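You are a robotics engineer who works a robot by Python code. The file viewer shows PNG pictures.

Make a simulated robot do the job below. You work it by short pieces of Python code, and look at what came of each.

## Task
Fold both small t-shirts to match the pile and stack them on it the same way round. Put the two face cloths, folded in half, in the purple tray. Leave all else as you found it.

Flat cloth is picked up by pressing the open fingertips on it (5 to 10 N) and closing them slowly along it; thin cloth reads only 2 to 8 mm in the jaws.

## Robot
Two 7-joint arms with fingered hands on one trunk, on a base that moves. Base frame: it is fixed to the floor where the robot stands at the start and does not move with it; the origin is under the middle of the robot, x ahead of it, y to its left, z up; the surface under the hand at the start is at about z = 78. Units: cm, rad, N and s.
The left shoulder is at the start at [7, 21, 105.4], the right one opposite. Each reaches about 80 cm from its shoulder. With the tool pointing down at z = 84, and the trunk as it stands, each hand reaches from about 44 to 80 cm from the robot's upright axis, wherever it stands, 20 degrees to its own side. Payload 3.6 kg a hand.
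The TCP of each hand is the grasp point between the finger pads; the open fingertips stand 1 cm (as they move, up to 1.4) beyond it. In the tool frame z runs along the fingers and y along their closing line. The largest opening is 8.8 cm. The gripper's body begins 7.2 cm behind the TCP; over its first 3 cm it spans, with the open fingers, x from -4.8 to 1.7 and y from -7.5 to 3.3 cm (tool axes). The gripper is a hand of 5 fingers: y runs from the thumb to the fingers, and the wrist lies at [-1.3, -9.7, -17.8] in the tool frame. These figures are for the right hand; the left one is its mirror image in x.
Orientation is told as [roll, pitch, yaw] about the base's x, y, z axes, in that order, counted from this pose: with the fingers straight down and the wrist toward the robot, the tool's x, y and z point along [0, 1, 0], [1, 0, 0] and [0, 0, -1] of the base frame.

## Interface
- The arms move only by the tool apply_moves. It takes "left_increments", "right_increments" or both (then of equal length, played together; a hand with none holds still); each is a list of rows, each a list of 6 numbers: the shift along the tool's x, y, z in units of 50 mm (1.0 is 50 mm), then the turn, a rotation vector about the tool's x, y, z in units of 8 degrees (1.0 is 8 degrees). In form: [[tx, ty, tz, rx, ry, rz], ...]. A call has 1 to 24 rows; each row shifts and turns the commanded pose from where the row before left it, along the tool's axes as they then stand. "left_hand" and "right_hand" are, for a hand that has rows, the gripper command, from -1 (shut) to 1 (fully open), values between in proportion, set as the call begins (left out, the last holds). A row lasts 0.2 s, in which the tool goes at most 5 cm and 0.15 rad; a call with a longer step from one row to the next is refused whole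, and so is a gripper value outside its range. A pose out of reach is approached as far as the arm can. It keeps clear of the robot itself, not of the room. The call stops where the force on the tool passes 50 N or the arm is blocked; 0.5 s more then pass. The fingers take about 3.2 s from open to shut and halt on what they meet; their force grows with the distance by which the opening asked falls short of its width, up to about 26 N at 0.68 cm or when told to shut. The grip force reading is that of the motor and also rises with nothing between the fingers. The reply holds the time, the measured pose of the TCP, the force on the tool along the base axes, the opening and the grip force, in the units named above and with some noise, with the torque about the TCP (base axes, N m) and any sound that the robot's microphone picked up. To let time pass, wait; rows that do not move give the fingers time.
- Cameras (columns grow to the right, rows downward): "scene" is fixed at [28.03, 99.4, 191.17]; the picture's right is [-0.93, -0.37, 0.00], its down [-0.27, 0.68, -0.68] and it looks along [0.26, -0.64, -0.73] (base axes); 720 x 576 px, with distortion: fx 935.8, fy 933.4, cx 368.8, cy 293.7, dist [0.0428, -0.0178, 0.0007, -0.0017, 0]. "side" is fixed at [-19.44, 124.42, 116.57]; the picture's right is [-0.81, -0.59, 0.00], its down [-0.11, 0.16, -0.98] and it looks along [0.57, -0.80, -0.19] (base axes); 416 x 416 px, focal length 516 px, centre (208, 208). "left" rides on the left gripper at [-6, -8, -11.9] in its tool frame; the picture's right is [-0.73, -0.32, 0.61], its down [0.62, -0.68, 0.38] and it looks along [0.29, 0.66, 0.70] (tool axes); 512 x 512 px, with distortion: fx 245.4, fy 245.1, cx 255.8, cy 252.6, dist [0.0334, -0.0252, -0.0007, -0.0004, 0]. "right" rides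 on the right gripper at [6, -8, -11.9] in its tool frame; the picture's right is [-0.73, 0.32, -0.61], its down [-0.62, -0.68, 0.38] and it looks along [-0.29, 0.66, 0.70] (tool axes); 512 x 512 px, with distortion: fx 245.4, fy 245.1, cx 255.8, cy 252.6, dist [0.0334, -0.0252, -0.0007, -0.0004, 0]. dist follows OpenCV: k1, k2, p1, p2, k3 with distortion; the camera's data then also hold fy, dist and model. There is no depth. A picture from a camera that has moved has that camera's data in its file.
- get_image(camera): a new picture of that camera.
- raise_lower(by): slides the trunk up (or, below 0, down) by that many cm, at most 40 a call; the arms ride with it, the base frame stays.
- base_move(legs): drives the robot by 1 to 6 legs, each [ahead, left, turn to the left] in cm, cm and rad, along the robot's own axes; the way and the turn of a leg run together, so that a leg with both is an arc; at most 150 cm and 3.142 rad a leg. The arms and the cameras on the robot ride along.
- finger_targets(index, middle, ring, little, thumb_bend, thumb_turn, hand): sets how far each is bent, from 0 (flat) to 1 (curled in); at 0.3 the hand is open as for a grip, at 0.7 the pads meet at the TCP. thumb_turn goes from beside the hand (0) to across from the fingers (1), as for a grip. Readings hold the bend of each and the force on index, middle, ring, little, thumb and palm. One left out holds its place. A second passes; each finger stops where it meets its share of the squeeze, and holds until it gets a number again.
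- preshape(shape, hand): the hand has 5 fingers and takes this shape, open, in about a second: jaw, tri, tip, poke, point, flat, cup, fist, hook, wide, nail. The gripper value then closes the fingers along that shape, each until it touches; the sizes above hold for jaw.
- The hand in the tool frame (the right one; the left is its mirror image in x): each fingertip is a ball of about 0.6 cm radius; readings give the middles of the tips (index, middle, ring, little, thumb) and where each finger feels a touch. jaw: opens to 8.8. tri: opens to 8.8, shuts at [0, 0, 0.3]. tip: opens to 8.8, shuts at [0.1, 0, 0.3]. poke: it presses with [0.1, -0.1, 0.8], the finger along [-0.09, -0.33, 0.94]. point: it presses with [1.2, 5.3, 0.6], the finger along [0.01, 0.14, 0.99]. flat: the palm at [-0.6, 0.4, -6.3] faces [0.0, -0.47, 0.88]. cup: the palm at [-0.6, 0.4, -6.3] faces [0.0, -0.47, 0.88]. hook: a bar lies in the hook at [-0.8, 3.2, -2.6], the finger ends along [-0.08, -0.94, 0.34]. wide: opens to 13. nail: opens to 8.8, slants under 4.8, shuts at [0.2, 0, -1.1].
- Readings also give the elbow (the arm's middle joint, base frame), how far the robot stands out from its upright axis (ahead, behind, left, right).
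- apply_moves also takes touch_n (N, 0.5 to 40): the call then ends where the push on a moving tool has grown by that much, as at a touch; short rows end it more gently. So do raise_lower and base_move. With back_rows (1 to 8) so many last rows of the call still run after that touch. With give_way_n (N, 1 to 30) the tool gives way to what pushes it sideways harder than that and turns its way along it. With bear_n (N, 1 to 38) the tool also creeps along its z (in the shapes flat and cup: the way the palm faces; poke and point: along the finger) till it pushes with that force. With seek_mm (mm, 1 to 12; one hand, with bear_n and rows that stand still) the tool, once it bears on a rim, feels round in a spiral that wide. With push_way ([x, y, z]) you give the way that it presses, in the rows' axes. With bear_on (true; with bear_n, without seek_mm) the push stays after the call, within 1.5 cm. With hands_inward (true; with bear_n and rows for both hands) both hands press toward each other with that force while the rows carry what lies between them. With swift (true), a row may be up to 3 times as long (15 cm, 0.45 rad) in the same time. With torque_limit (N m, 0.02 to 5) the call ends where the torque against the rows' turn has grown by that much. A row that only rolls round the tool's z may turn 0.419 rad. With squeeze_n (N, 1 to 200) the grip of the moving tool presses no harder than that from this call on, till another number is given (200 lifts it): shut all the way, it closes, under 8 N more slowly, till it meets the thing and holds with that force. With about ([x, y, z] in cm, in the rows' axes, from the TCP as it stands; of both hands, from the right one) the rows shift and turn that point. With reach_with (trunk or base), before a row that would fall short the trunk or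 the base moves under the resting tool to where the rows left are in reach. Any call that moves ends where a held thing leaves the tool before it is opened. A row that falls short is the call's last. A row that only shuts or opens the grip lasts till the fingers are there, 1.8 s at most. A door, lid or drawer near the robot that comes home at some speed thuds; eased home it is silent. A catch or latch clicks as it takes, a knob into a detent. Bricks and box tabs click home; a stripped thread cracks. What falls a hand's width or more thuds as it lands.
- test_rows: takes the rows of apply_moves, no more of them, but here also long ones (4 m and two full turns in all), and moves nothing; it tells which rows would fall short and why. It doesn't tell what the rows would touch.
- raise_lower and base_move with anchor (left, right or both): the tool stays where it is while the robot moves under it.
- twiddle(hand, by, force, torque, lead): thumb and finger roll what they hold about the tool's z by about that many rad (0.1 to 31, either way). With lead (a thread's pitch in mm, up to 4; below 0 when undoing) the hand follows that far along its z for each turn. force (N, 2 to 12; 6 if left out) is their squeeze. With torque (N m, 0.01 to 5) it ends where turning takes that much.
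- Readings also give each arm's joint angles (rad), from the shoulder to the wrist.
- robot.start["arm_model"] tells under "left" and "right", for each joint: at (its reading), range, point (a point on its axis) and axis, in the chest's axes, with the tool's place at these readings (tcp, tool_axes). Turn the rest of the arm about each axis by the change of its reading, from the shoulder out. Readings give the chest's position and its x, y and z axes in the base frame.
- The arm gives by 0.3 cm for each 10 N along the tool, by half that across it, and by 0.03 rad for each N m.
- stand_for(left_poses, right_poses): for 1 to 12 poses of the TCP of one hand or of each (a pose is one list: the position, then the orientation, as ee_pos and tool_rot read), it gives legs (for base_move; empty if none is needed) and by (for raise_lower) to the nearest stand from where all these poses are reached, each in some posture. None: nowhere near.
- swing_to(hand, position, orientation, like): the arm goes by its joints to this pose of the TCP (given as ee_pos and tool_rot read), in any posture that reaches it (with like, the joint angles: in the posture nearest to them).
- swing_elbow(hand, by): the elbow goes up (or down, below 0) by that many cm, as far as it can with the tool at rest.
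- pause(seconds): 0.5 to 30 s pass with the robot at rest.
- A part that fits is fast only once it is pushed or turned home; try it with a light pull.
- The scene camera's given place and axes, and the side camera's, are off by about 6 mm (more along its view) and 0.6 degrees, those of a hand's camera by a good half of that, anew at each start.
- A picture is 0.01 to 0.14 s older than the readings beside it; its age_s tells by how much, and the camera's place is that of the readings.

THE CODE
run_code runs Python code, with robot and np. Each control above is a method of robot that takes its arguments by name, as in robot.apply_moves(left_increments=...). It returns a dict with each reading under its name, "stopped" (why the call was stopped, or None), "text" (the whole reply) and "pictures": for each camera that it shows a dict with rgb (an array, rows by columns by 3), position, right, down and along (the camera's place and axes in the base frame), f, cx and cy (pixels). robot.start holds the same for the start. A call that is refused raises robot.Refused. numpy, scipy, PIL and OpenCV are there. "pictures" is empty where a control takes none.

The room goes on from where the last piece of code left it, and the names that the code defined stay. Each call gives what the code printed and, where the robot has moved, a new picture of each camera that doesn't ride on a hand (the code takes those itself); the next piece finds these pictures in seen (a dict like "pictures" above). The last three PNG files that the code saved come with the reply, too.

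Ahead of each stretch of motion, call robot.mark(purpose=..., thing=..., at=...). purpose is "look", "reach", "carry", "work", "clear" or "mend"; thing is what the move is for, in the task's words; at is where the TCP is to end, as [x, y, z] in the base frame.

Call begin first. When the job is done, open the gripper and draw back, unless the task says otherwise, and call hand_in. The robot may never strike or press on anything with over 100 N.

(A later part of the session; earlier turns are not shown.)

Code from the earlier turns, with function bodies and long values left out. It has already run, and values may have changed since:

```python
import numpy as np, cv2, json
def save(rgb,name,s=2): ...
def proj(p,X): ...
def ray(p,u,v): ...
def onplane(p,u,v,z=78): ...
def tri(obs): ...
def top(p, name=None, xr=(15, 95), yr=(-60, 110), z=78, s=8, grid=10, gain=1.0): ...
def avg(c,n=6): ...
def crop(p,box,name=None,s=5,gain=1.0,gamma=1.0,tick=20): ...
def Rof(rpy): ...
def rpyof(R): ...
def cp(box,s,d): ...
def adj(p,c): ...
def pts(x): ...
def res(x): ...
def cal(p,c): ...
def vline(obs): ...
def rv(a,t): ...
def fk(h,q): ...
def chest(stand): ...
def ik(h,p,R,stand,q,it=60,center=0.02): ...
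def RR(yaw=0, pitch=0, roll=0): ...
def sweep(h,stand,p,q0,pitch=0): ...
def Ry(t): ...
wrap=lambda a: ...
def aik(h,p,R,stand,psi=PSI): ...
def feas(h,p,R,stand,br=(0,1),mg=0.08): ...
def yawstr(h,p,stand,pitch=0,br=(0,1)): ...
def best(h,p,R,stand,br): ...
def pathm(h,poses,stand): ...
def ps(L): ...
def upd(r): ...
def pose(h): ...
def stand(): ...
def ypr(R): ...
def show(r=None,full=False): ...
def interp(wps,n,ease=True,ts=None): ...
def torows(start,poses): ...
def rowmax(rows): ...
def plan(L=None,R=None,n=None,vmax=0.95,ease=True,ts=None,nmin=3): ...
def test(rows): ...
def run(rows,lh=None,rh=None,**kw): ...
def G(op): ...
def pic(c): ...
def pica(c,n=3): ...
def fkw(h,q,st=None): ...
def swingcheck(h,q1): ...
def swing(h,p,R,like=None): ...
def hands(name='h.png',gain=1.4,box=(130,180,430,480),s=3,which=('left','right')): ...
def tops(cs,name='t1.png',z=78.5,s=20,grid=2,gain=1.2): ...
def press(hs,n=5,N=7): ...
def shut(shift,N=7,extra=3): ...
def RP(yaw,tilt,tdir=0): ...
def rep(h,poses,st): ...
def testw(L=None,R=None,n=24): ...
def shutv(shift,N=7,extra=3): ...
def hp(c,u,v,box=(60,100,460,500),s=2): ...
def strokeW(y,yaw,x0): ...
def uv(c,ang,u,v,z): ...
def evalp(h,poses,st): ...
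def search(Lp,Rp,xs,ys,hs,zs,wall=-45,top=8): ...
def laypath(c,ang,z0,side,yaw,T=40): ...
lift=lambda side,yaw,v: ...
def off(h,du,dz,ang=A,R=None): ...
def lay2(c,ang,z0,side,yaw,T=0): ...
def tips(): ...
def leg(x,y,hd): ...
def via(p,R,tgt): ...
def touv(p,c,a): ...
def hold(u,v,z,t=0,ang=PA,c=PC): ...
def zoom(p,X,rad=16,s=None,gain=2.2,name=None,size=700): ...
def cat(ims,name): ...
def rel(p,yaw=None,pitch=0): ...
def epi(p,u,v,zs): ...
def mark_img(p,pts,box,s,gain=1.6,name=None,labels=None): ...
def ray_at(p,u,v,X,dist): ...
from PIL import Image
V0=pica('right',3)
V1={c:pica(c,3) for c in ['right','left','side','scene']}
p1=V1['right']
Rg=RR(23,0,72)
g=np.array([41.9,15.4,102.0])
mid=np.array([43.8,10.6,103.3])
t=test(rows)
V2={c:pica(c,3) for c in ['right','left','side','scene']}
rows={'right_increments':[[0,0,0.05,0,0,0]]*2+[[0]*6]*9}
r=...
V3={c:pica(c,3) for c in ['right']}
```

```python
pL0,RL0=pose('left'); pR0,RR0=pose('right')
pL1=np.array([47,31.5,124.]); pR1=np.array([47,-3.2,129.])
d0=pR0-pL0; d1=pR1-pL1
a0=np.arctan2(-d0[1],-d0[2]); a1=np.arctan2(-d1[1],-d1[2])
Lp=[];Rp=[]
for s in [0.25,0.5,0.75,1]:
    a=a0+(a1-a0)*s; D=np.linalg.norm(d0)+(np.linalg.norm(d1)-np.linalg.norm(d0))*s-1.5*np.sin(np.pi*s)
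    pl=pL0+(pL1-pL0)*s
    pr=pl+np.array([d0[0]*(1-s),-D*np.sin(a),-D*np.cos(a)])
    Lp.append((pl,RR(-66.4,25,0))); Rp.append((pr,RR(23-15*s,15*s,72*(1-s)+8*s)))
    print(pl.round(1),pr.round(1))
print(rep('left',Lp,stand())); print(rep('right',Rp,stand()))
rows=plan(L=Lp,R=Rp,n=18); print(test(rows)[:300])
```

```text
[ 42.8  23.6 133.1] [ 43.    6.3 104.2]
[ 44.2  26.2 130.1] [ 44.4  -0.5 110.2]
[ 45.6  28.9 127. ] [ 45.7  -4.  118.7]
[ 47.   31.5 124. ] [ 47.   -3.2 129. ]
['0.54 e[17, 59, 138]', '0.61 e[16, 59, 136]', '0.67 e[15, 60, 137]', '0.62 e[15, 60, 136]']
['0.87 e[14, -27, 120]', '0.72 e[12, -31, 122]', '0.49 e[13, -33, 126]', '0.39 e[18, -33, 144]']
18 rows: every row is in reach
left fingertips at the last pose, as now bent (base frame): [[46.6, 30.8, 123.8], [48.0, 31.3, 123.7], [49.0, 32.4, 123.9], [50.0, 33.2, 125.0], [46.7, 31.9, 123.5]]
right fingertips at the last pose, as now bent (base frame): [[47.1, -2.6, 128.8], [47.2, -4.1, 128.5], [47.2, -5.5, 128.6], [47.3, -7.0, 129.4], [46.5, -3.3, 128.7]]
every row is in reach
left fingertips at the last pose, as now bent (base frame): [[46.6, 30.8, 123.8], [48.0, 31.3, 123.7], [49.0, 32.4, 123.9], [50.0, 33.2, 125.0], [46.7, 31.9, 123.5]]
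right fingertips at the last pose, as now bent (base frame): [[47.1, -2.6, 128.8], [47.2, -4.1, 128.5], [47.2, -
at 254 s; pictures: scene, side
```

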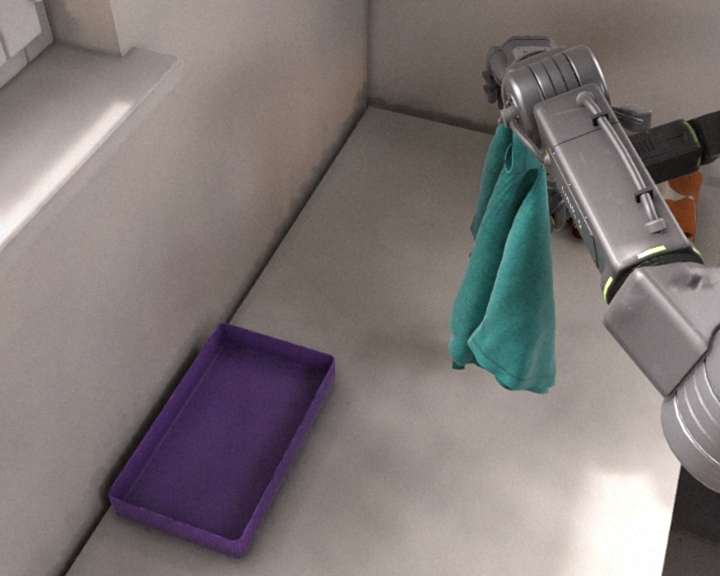

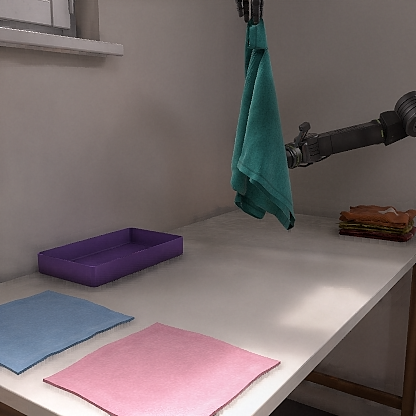

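```python
Rp2=[(p,RR(23-13*s,-8*s,72*(1-s)+10*s)) for (p,_),s in zip(Rp,[0.25,0.5,0.75,1])]
print(rep('right',Rp2,stand()))
rows=plan(L=Lp,R=Rp2,n=18); t=test(rows); print(t[:300])
if 'short' not in t:
    robot.mark(purpose='work',thing='teal t-shirt: spread it between the hands',at=Rp2[-1][0].tolist())
    r=run(rows); show(r)
    V={c:pica(c,3) for c in ['right','left','side','scene']}
    Image.fromarray(np.clip(np.hstack([V['left']['rgb'],V['right']['rgb']]).astype(float)*1.4,0,255).astype(np.uint8)).resize((1800,900),Image.LANCZOS).save('c.png')
    crop(V['side'],(180,0,380,260),'b.png',s=5,gain=1.6)
```

```text
['0.87 e[16, -27, 121]', '0.80 e[17, -32, 129]', '0.67 e[18, -34, 140]', '0.45 e[20, -29, 150]']
18 rows: every row is in reach
left fingertips at the last pose, as now bent (base frame): [[46.6, 30.8, 123.8], [48.0, 31.3, 123.7], [49.0, 32.4, 123.9], [50.0, 33.2, 125.0], [46.7, 31.9, 123.5]]
right fingertips at the last pose, as now bent (base frame): [[46.9, -2.6, 128.8], [47.0, -4.1, 128.4], [47.1, -5.5, 128.6], [47.6, -6.9, 129.3], [46.4, -3.3, 128.8]]
every row is in reach
left fingertips at the last pose, as now bent (base frame): [[46.6, 30.8, 123.8], [48.0, 31.3, 123.7], [49.0, 32.4, 123.9], [50.0, 33.2, 125.0], [46.7, 31.9, 123.5]]
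right fingertips at the last pose, as now bent (base frame): [[46.9, -2.6, 128.8], [47.0, -4.1, 128.4], [47.1, -
l [ 47.   31.5 124.1] [-66.4  24.9  -0.2] F [0.7, 0.5, -0.5] op 0.0 gf 26.1 ff [0.1, 0.0, 0.0, 0.1, 0.0, 0.1] q [1.51, 1.18, -1.6, 1.72, 2.42, -0.7, -1.07] el [15.1, 59.8, 138.9]
r [ 46.9  -3.2 129. ] [10.1 -8.1 10. ] F [0.1, 3.8, -0.5] op 0.0 gf 25.7 ff [0.1, 0.1, 0.1, 0.1, 0.0, 0.1] q [1.61, 0.83, -1.38, 1.81, 1.39, -1.31, 0.86] el [21.6, -30.6, 141.3]
t 258.1 stand [-6.7400e+00  1.1970e+01 -1.8000e-02  1.3982e+02]
at 259 s; pictures: scene, side, c.png, b.png
```

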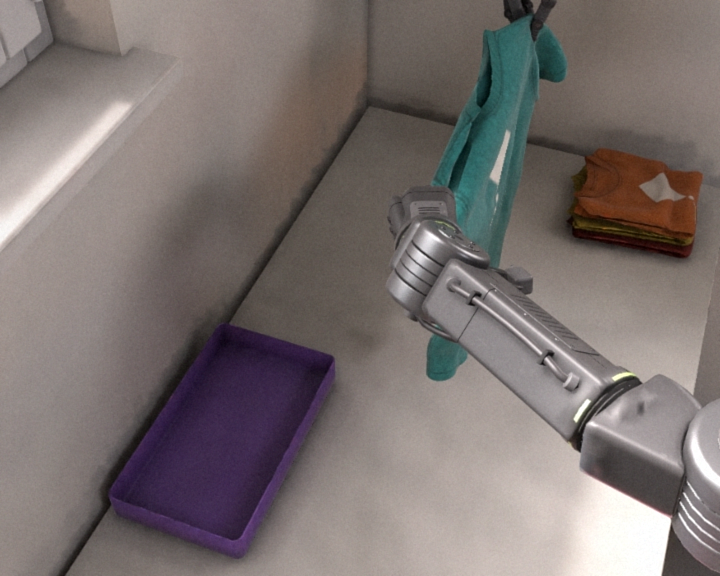

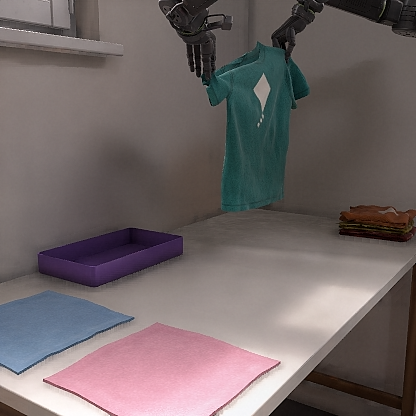

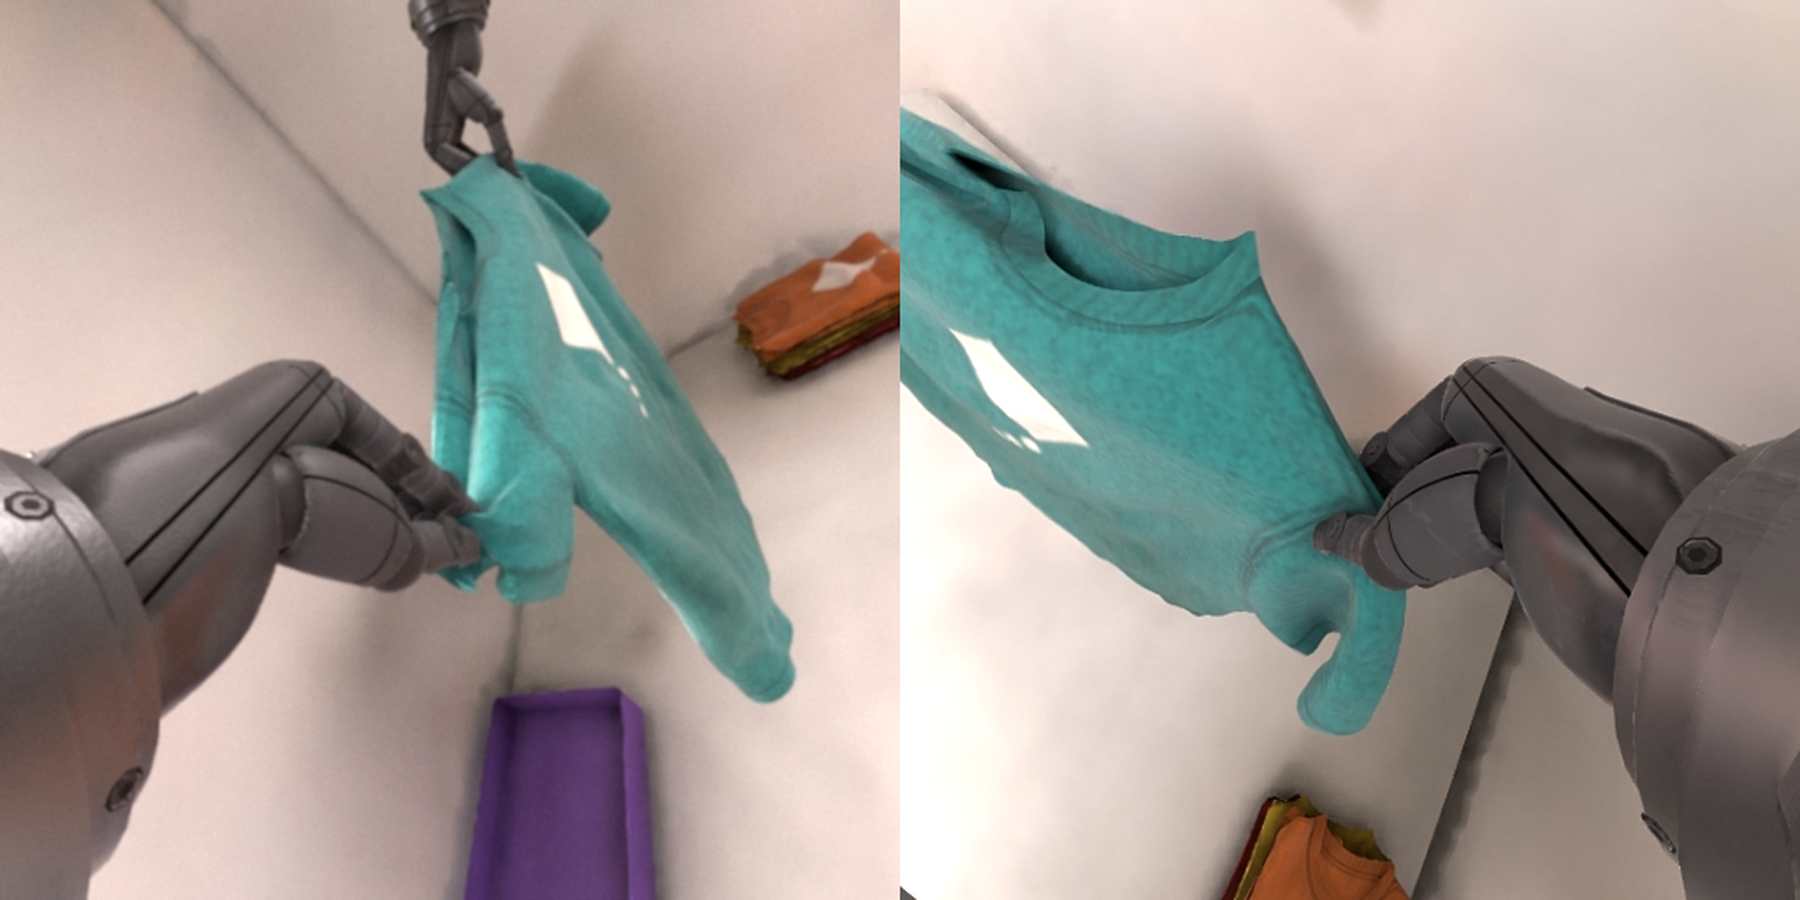

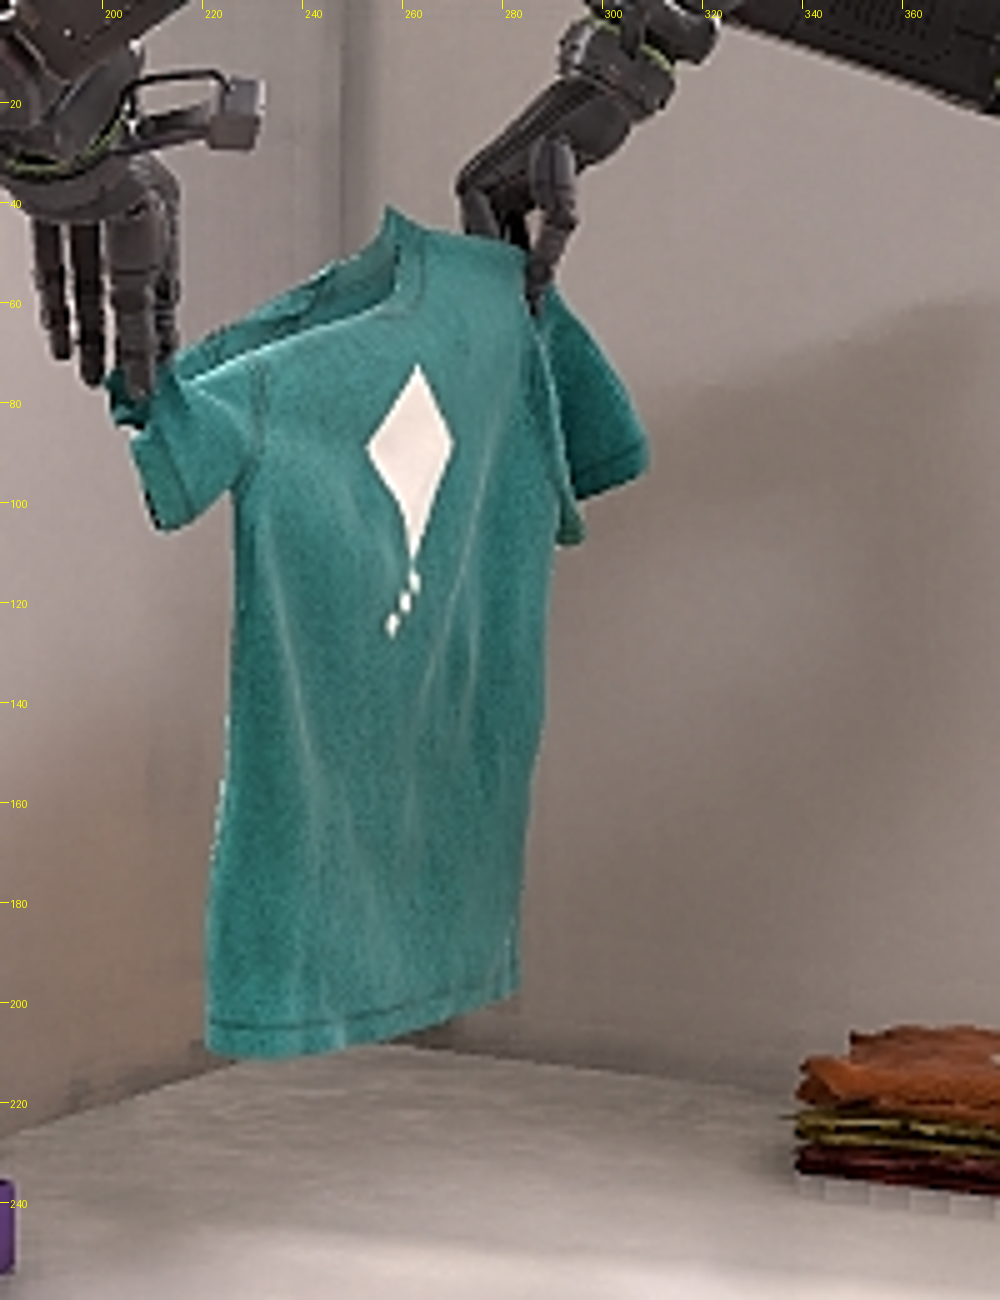

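```python
crop(V['scene'],(410,0,590,200),'a.png',s=6,gain=1.6)
crop(V['right'],(0,100,320,440),'b.png',s=4,gain=1.8)
crop(V['left'],(220,60,470,420),'c.png',s=4,gain=1.6)
```

```text
at 259 s; pictures: a.png, b.png, c.png
```

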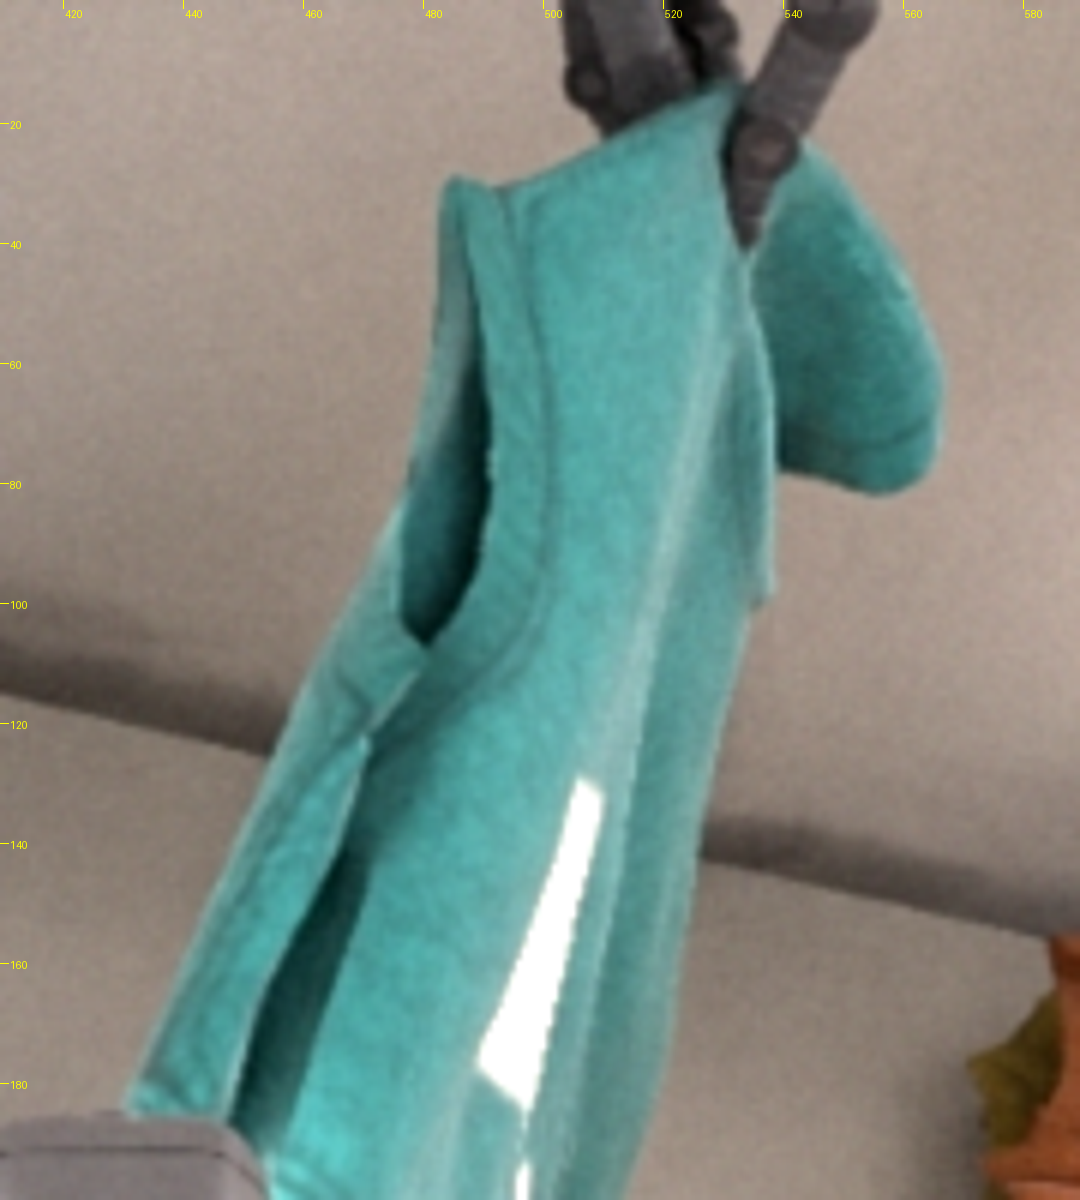

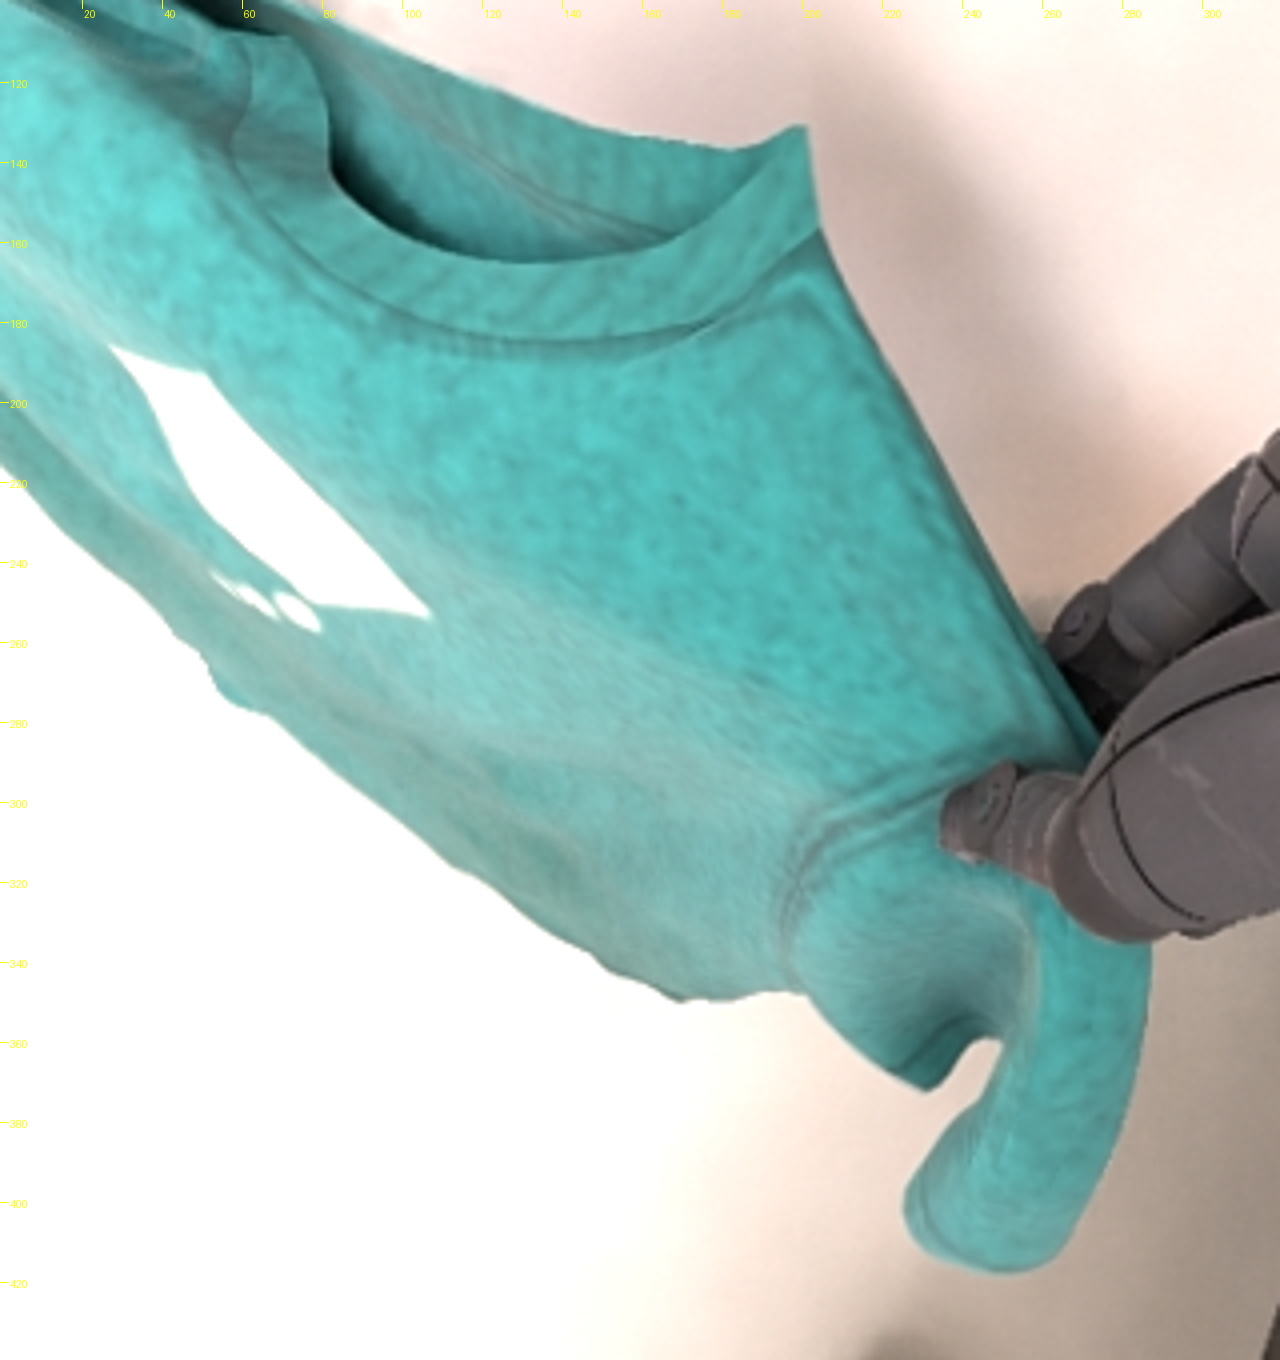

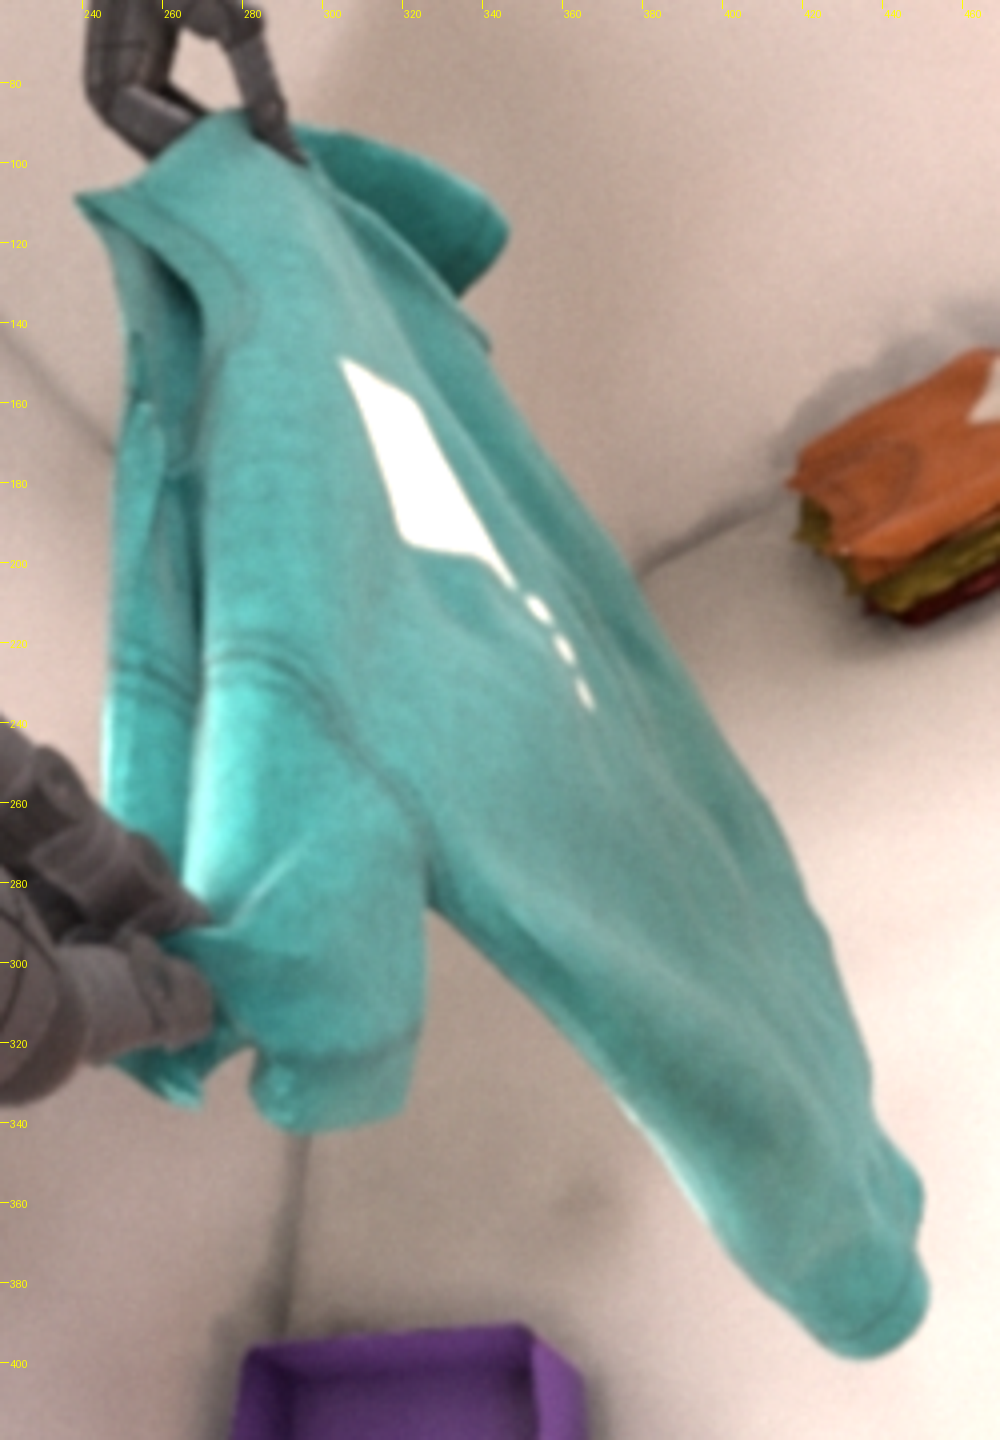

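```python
ps=V['side']
def atx(p,u,v,x):
    o=np.array(p['position']); d=ray(p,u,v)
    d=d[1] if isinstance(d,tuple) else d
    return o+d*(x-o[0])/d[0]
print('hemL',tri([(ps,222,210),(V['scene'],440,379),(V['left'],434,398)]))
print('hemR',atx(ps,283,197,46),tri([(ps,283,197),(V['right'],170,349)]))
print('tip',tri([(ps,309,92),(V['scene'],562,78),(V['left'],346,118),(V['right'],245,417)]))
print('slv low',tri([(ps,296,108),(V['scene'],538,99),(V['right'],231,372)]))
print('collar L',tri([(ps,257,41),(V['scene'],485,29),(V['right'],201,131),(V['left'],238,109)]))
print('collar R',tri([(V['scene'],480,107),(V['right'],72,108),(V['left'],254,143)]))
print('armpit R',tri([(ps,226,97),(V['left'],326,285)]))
def laypath(x0=65,yR0=-10.5,xe=21.5,yRe=-4.5):
    # right grip (x,y,z,yaw,pitch,roll), left offset
    K=[(x0-4,yR0+1.5,123.5,18,5,5),(x0,yR0,119.5,22,10,3),(x0-9,yR0,114.5,25,12,0),(x0-19,yR0+0.5,106.5,28,16,-3),(x0-28,yR0+1,98,30,20,-6),(xe+8,yR0+2,90,32,25,-9),(xe+3,yRe-2,84.5,32,30,-12),(xe,yRe,81,32,33,-12)]
    L=[];R=[]
    offs=[(0,-5),(0,-5),(0.5,-5),(1,-4.8),(2,-4.5),(3.5,-3.5),(4.8,-1.8),(5.3,-0.5)]
    for k,o in zip(K,offs):
        R.append((np.array(k[:3],float),RR(*k[3:])))
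        L.append((np.array([k[0]+o[0],k[1]+34.7,k[2]+o[1]]),RR(-66.4,25,0)))
    return L,R
L,R=laypath()
for st in [stand(),(-12,10,0,135),(-16,10,0,130),(-12,10,0,128)]:
    print(st); print(rep('left',L,st)); print(rep('right',R,st))
print(testw(L,R,24)[:600])
```

```text
hemL (array([47.04377754, 25.10072741, 93.20829848]), [0.4061605164533298, 0.9515820865243236, 0.6880396662153483])
hemR [46.        -2.8815361 92.3302576] (array([46.5432932 , -3.80976284, 92.15308131]), [0.056574212147279965, 0.05657421214728881])
tip (array([ 42.87692743,  -9.83821838, 120.2827173 ]), [0.7349639714015873, 0.9581916879433647, 0.6343587558772957, 0.49015756179601666])
slv low (array([ 45.36545794,  -8.27442618, 116.46373695]), [0.1832085623118457, 0.35341535671936264, 0.2357936255628404])
collar L (array([ 50.5368392 ,   5.24515989, 133.3195125 ]), [0.21696392689565344, 0.24657642032528604, 0.26859322939214386, 0.5729278119778664])
collar R (array([ 48.50222156,  13.14193708, 128.94671403]), [0.8240832301926297, 0.45311106174254956, 0.7673371392739953])
armpit R (array([ 45.65594261,  26.82439762, 119.04090288]), [0.2623244877355913, 0.26232448773560857])
(-6.74, 11.97, -0.018, 139.82)
['0.48 e[27, 47, 133]', 'far', '0.61 e[24, 48, 127]', '0.77 e[16, 52, 122]', '0.81 e[10, 52, 118]', '0.77 e[5, 50, 115]', '0.68 e[2, 49, 113]', '0.63 e[1, 49, 113]']
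['0.69 e[25, -27, 143]', '0.78 e[26, -25, 139]', '0.88 e[20, -32, 137]', '0.62 e[8, -31, 120]', '0.54 e[-6, -15, 110]', '0.69 e[-9, -26, 116]', '0.85 e[-4, -29, 116]', '0.66 e[-5, -26, 114]']
(-12, 10, 0, 135)
['far', 'far', '0.43 e[22, 42, 127]', '0.64 e[14, 49, 120]', '0.74 e[8, 51, 116]', '0.74 e[3, 50, 113]', '0.70 e[0, 50, 111]', '0.62 e[-1, 49, 110]']
['0.62 e[23, -22, 141]', '0.38 e[25, -16, 132]', '0.83 e[19, -30, 134]', '0.71 e[11, -35, 123]', '0.53 e[-5, -23, 107]', '0.59 e[-14, -19, 106]', '0.75 e[-13, -27, 110]', '0.87 e[-11, -28, 110]']
(-16, 10, 0, 130)
['far', 'far', 'far', '0.60 e[14, 48, 119]', '0.69 e[7, 51, 113]', '0.74 e[2, 51, 110]', '0.70 e[-1, 51, 108]', '0.65 e[-3, 51, 107]']
['far', 'far', '0.75 e[17, -27, 131]', '0.83 e[10, -34, 125]', '0.55 e[-2, -30, 107]', '0.52 e[-14, -15, 100]', '0.61 e[-19, -19, 102]', '0.73 e[-17, -25, 104]']
(-12, 10, 0, 128)
['far', 'far', '0.43 e[22, 44, 123]', '0.67 e[15, 52, 117]', '0.80 e[9, 54, 113]', '0.80 e[3, 54, 110]', '0.76 e[0, 54, 108]', '0.73 e[-3, 53, 107]']
['0.52 e[23, -20, 137]', 'far', '0.72 e[18, -30, 131]', '0.63 e[12, -36, 122]', '0.37 e[-2, -26, 102]', '0.35 e[-14, -12, 98]', '0.46 e[-20, -13, 101]', '0.59 e[-17, -25, 104]']
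left hand would fall short: row 6 (row 6: the arm is stretched; short by 1.4 cm and 0.0 rad; another posture of the arm reaches the last pose; with reach_with the robot looks for a place from which the rows are in reach)
left hand would fall short: row 6 (row 6: the arm is stretched; short by 1.4 cm and 0.0 rad; another posture of the arm reaches the last pose; with reach_with the robot looks for a place from which the rows are in reach)
left fingertips at the last pose, as now bent (base frame): [[26.7, 29.5, 80.1], [28.1, 30.0, 80.0], [29.1, 31.2, 80.2], [30.1, 31.9, 81.3], [26.8, 30.7, 79.8]]
right fingertips at the last pose, as now bent (base frame): [[21.9, -3.7, 80.6], [22.3, -5.2, 80.7], [22.6, -6.5, 81.2], [22.6, -7.7, 82.3], [21.5, -4.5, 80.4]]
at 259 s; pictures: scene, side
```

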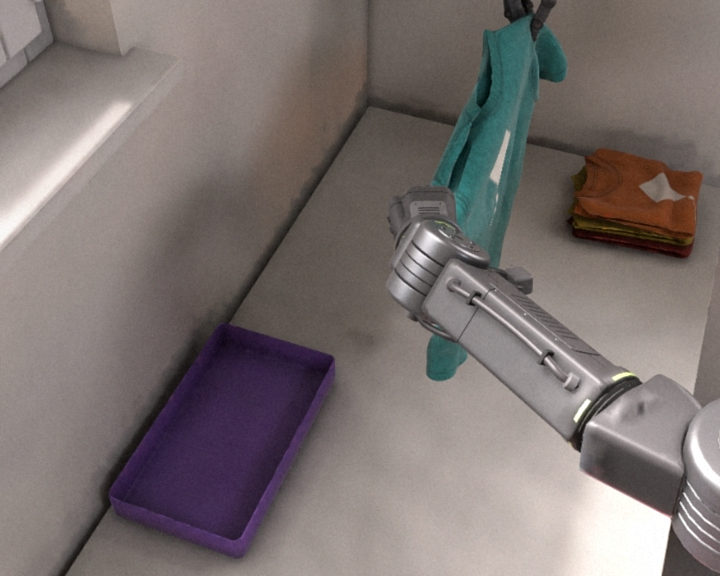

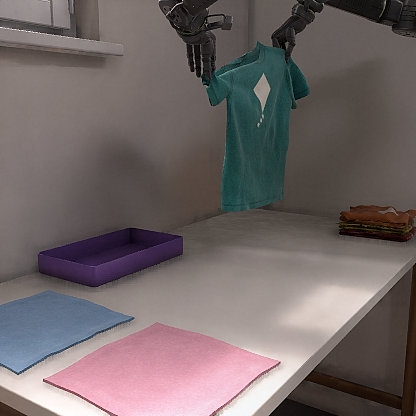

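```python
def laypath(x0=64,yR0=-9.5,xe=22.5,yRe=-4.5):
    K=[(x0-5,yR0+2,119,18,3,5),(x0,yR0,115.3,22,8,3),(x0-8.5,yR0,110.5,25,12,0),(x0-18,yR0+0.3,103,28,16,-3),(x0-26,yR0+0.8,96,30,20,-6),(xe+7.5,yR0+1.8,89.5,32,25,-9),(xe+3,yRe-1.7,84.5,32,30,-12),(xe,yRe,81,32,33,-12)]
    L=[];R=[]
    offs=[(0,-5.5),(0,-5.8),(0.5,-5.7),(1.2,-5.4),(2.3,-4.8),(3.8,-3.8),(5.2,-2),(5.8,-0.5)]
    for k,o in zip(K,offs):
        R.append((np.array(k[:3],float),RR(*k[3:])))
        L.append((np.array([k[0]+o[0],k[1]+34.7,k[2]+o[1]]),RR(-66.4,25,0)))
    return L,R
L,R=laypath()
for z in [139.8,135,132,130]:
    st=(-6.74,11.97,-0.018,z)
    print(st); print(rep('left',L,st)); print(rep('right',R,st))
```

```text
(-6.74, 11.97, -0.018, 139.8)
['0.52 e[25, 48, 130]', 'far', '0.60 e[23, 47, 125]', '0.73 e[16, 51, 120]', '0.74 e[10, 50, 116]', '0.73 e[5, 50, 114]', '0.66 e[3, 48, 113]', '0.63 e[3, 49, 113]']
['0.72 e[25, -27, 141]', '0.81 e[26, -25, 137]', '0.90 e[20, -31, 134]', '0.69 e[8, -30, 119]', '0.63 e[-5, -17, 110]', '0.72 e[-9, -25, 115]', '0.86 e[-4, -28, 116]', '0.69 e[-3, -26, 114]']
(-6.74, 11.97, -0.018, 135)
['0.51 e[25, 49, 128]', 'far', '0.61 e[23, 49, 123]', '0.75 e[16, 53, 117]', '0.82 e[11, 53, 114]', '0.82 e[5, 53, 112]', '0.76 e[2, 52, 111]', '0.69 e[0, 51, 110]']
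['0.65 e[24, -27, 139]', '0.75 e[26, -25, 136]', '0.86 e[20, -32, 132]', '0.58 e[9, -31, 116]', '0.47 e[-4, -16, 105]', '0.52 e[-13, -15, 108]', '0.70 e[-9, -28, 112]', '0.81 e[-6, -28, 111]']
(-6.74, 11.97, -0.018, 132)
['0.49 e[25, 50, 126]', '0.34 e[30, 40, 126]', '0.64 e[23, 50, 121]', '0.77 e[17, 54, 117]', '0.81 e[10, 54, 112]', '0.83 e[5, 54, 110]', '0.78 e[2, 53, 109]', '0.74 e[0, 54, 109]']
['0.60 e[24, -27, 137]', '0.74 e[26, -25, 134]', '0.82 e[20, -32, 131]', '0.53 e[9, -32, 113]', '0.39 e[-4, -16, 102]', '0.41 e[-14, -12, 104]', '0.57 e[-11, -27, 110]', '0.73 e[-7, -29, 110]']
(-6.74, 11.97, -0.018, 130)
['0.49 e[25, 50, 126]', '0.36 e[30, 41, 125]', '0.63 e[23, 51, 120]', '0.80 e[17, 55, 116]', '0.85 e[11, 56, 113]', '0.81 e[4, 55, 109]', '0.80 e[2, 55, 109]', '0.78 e[0, 55, 108]']
['0.58 e[24, -27, 138]', '0.71 e[26, -25, 133]', '0.79 e[20, -32, 130]', '0.50 e[10, -32, 112]', '0.34 e[-3, -16, 100]', '0.34 e[-13, -10, 102]', '0.49 e[-15, -24, 107]', '0.64 e[-9, -29, 108]']
at 259 s; pictures: none, as the robot has not moved
```

```python
L,R=laypath(x0=63.3)
robot.mark(purpose='work',thing='teal t-shirt: lay it flat, face down',at=R[-1][0].tolist())
r=robot.raise_lower(by=-7); upd(r); show(r)
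rowsA=plan(L=L[:2],R=R[:2],n=8)
t=test(rowsA); print(t[:200])
assert 'short' not in t
r=run(rowsA); show(r)
rowsB=plan(L=L[2:5],R=R[2:5],n=14)
t=test(rowsB); print(t[:200])
assert 'short' not in t
r=run(rowsB); show(r)
V={c:pica(c,3) for c in ['right','left','side','scene']}
Image.fromarray(np.clip(np.hstack([V['left']['rgb'],V['right']['rgb']]).astype(float)*1.4,0,255).astype(np.uint8)).resize((1800,900),Image.LANCZOS).save('c.png')
crop(V['side'],(170,120,400,300),'b.png',s=5,gain=1.6)
```

```text
l [ 47.   31.5 117.1] [-66.6  25.    0.3] F [1.1, 0.5, -0.2] op 0.0 gf 25.8 ff [0.0, 0.0, 0.0, 0.0, 0.0, 0.0] q [1.53, 1.19, -1.63, 1.72, 2.44, -0.69, -1.08] el [15.1, 59.8, 132.1]
r [ 46.9  -3.2 122. ] [10.1 -8.  10.1] F [-0.1, 2.9, 0.6] op 0.0 gf 25.9 ff [0.0, 0.0, 0.0, 0.1, 0.0, 0.0] q [1.62, 0.83, -1.39, 1.81, 1.4, -1.31, 0.87] el [21.6, -30.6, 134.5]
t 260.4 stand [-6.7500e+00  1.1970e+01 -1.8000e-02  1.3279e+02]
8 rows: every row is in reach
left fingertips at the last pose, as now bent (base frame): [[63.0, 24.4, 109.2], [64.3, 25.0, 109.1], [65.4, 26.1, 109.3], [66.4, 26.9, 110.4], [63.1, 25.6, 108.9]]
right fingertips at the last pose, as now bent (base frame): [[63.4, -8.9, 115.0], [63.7, -10.3, 114.9], [64.1, -11.7, 115.2], [64.6, -13.0, 116.1], [62.9, -9.6, 115.1]]
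every row is in reach
left fingertips at the last pose, as now bent (base frame): [[63.0, 24.4, 109.2], [64.3, 25.0, 109.1], [65.4, 26.1, 109.3], [66.4, 26.9, 110.4], [63.1, 25.6, 108.9]]
right finger
l [ 63.3  25.1 109.4] [-66.2  24.9  -0.1] F [0.7, 0.7, -0.6] op 0.0 gf 26.2 ff [0.0, 0.0, 0.1, 0.0, 0.1, 0.0] q [1.32, 0.45, -1.38, 0.62, 2.45, -0.98, -1.4] el [28.6, 42.9, 126.3]
r [ 63.3  -9.6 115.3] [21.7  8.1  3.1] F [0.3, 1.3, -0.4] op 0.0 gf 25.8 ff [0.0, 0.1, 0.0, 0.0, 0.0, 0.1] q [1.46, 0.66, -1.4, 1.14, 1.43, -0.83, 0.09] el [24.9, -26.29, 130.4]
t 263.9 stand [-6.6300e+00  1.1890e+01 -1.8000e-02  1.3279e+02]
14 rows: every row is in reach
left fingertips at the last pose, as now bent (base frame): [[39.2, 25.4, 91.0], [40.6, 25.9, 90.9], [41.7, 27.0, 91.0], [42.7, 27.8, 92.1], [39.4, 26.5, 90.6]]
right fingertips at the last pose, as now bent (base frame): [[37.4, -8.0, 95.6], [37.9, -9.5, 95.6], [38.3, -10.8, 96.1], [38.7, -12.0, 97.2], [37.0, -8.9, 95.7]]
every row is in reach
left fingertips at the last pose, as now bent (base frame): [[39.2, 25.4, 91.0], [40.6, 25.9, 90.9], [41.7, 27.0, 91.0], [42.7, 27.8, 92.1], [39.4, 26.5, 90.6]]
right fingertips 
l [39.6 26.1 91.1] [-66.2  24.9  -0.1] F [0.6, 0.6, 0.1] op 0.0 gf 25.6 ff [0.0, 0.0, 0.0, 0.1, 0.0, 0.1] q [0.65, 0.97, -1.3, 1.61, 2.44, -0.39, -1.62] el [13.3, 56.3, 117.8]
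r [37.3 -8.7 95.9] [30.  20.1 -6. ] F [1.0, 0.6, -0.1] op 0.0 gf 26.0 ff [0.0, 0.0, 0.1, 0.0, 0.0, 0.0] q [0.56, 1.18, -1.29, 2.12, -0.16, -0.54, 1.2] el [7.0, -36.8, 121.3]
t 268.3 stand [-6.8800e+00  1.1900e+01 -1.8000e-02  1.3289e+02]
at 270 s; pictures: scene, side, c.png, b.png
```

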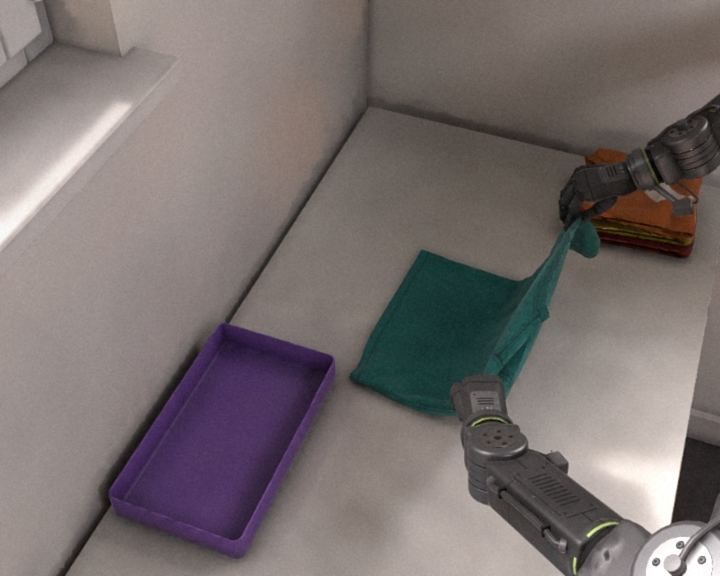

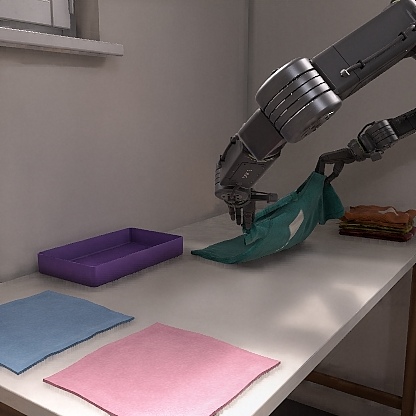

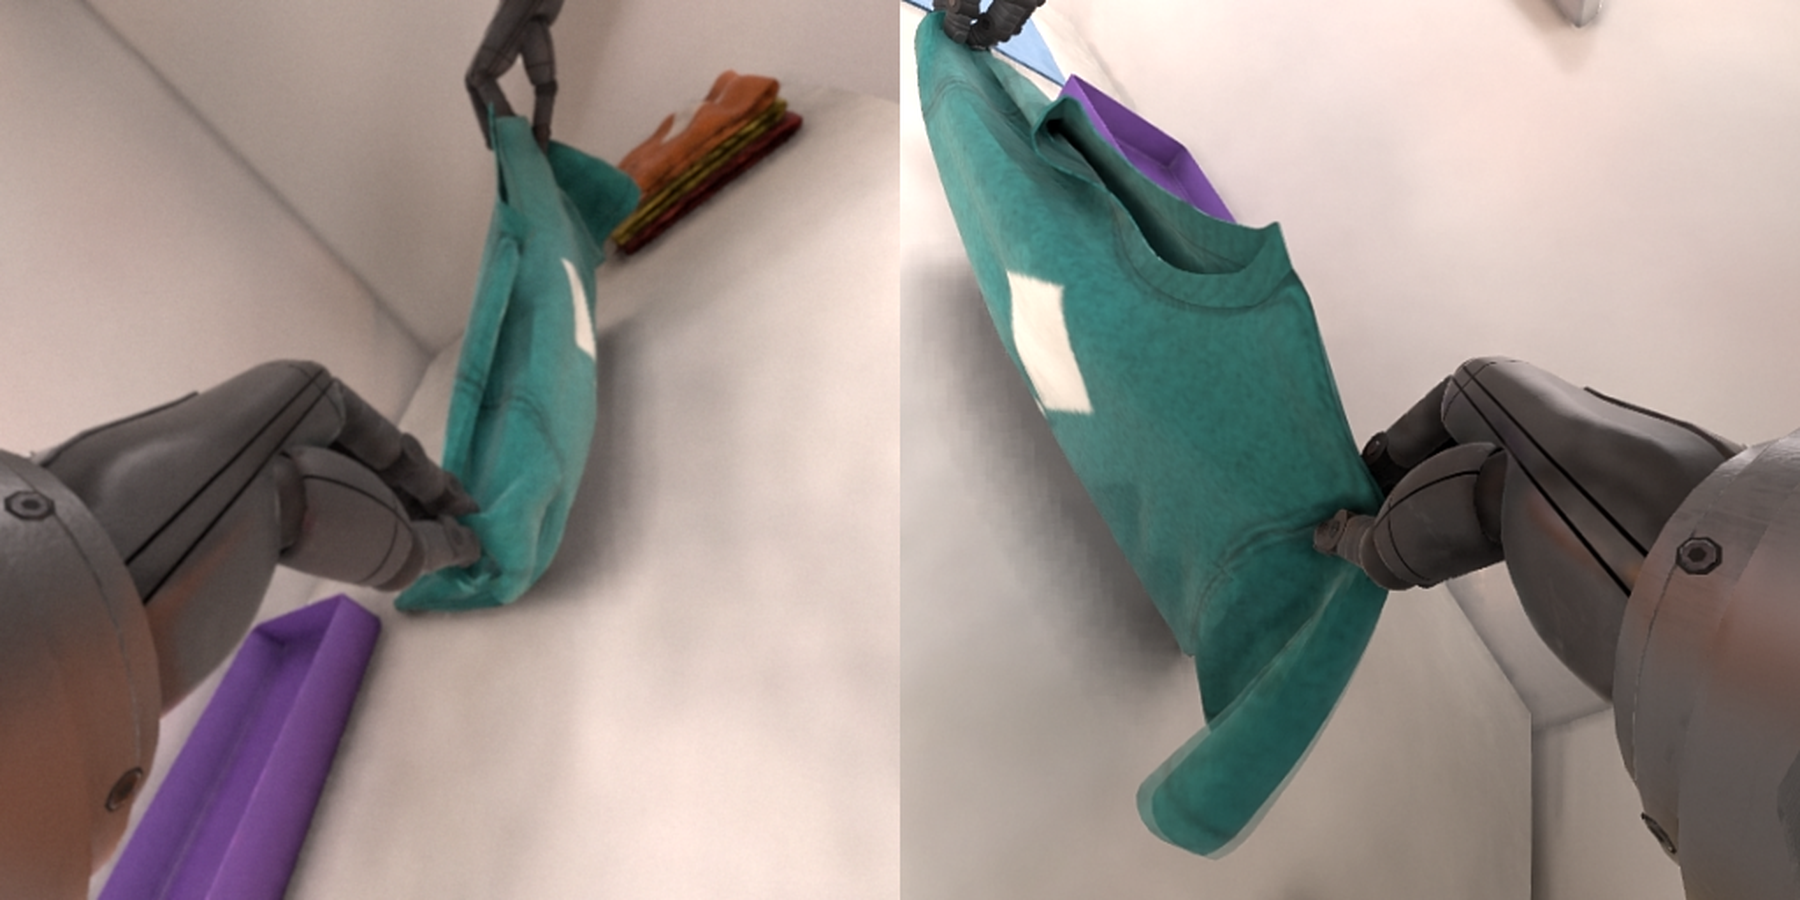

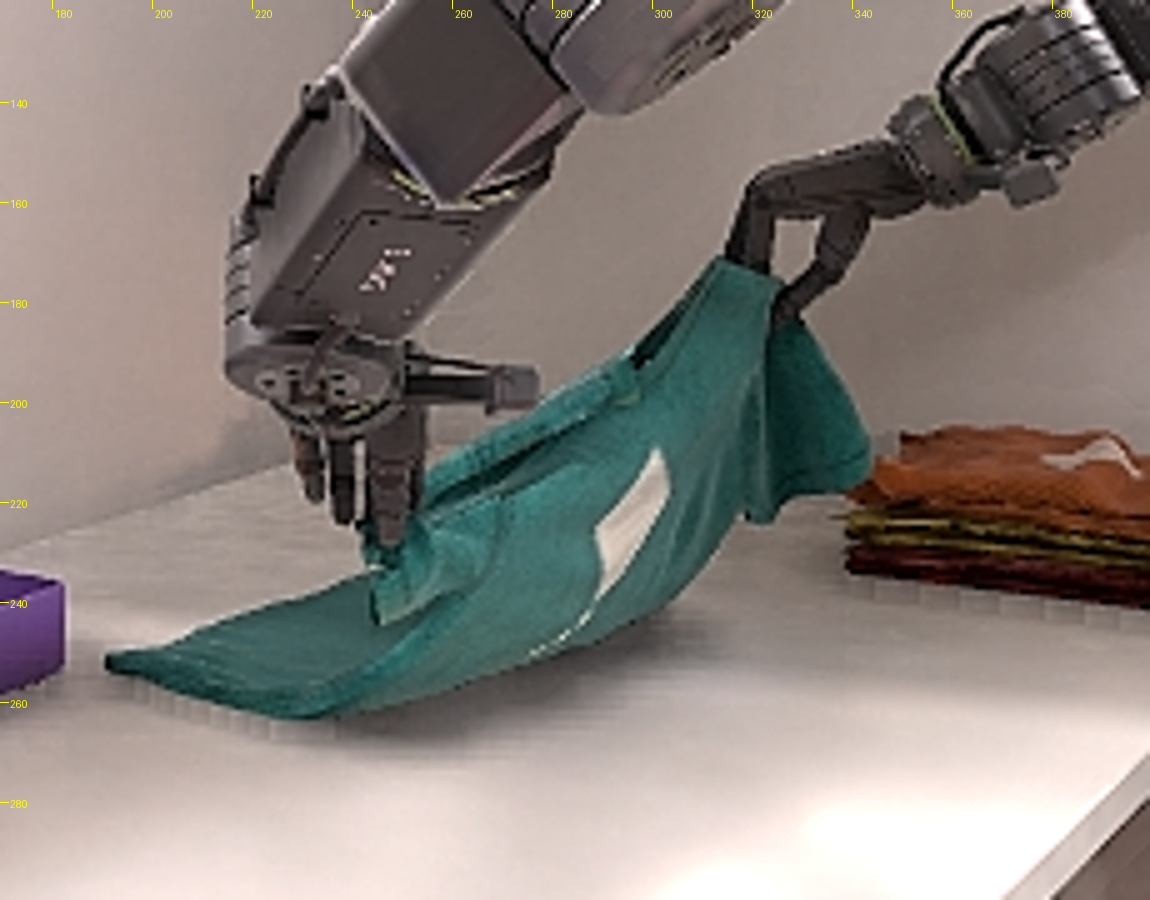

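```python
V={c:pica(c,3) for c in ['right','left','side','scene']}
ps=V['side']
print('hem',onplane(V['scene'],423,250,78.5),onplane(V['scene'],350,377,78.5))
print('tip',tri([(ps,343,212),(V['scene'],596,256),(V['left'],364,109),(V['right'],160,480)]))
print('low',tri([(ps,322,224),(V['left'],342,149),(V['right'],178,412)]))
crop(V['scene'],(440,180,630,400),'a.png',s=5,gain=1.8)
crop(V['right'],(0,0,320,512),'b.png',s=3,gain=1.8)
```

```text
hem [ 60.7629032  -11.51856778  78.5       ] [61.65147679 18.74546225 78.5       ]
tip (array([ 32.8928943 , -13.91221838,  87.0891968 ]), [0.6942945252308709, 1.105295147372793, 0.4858751276200936, 0.6424432154940601])
low (array([ 38.96687549, -13.69692335,  83.54270004]), [0.1758660525223296, 0.4434521712327882, 0.31759012690661054])
at 270 s; pictures: a.png, b.png
```

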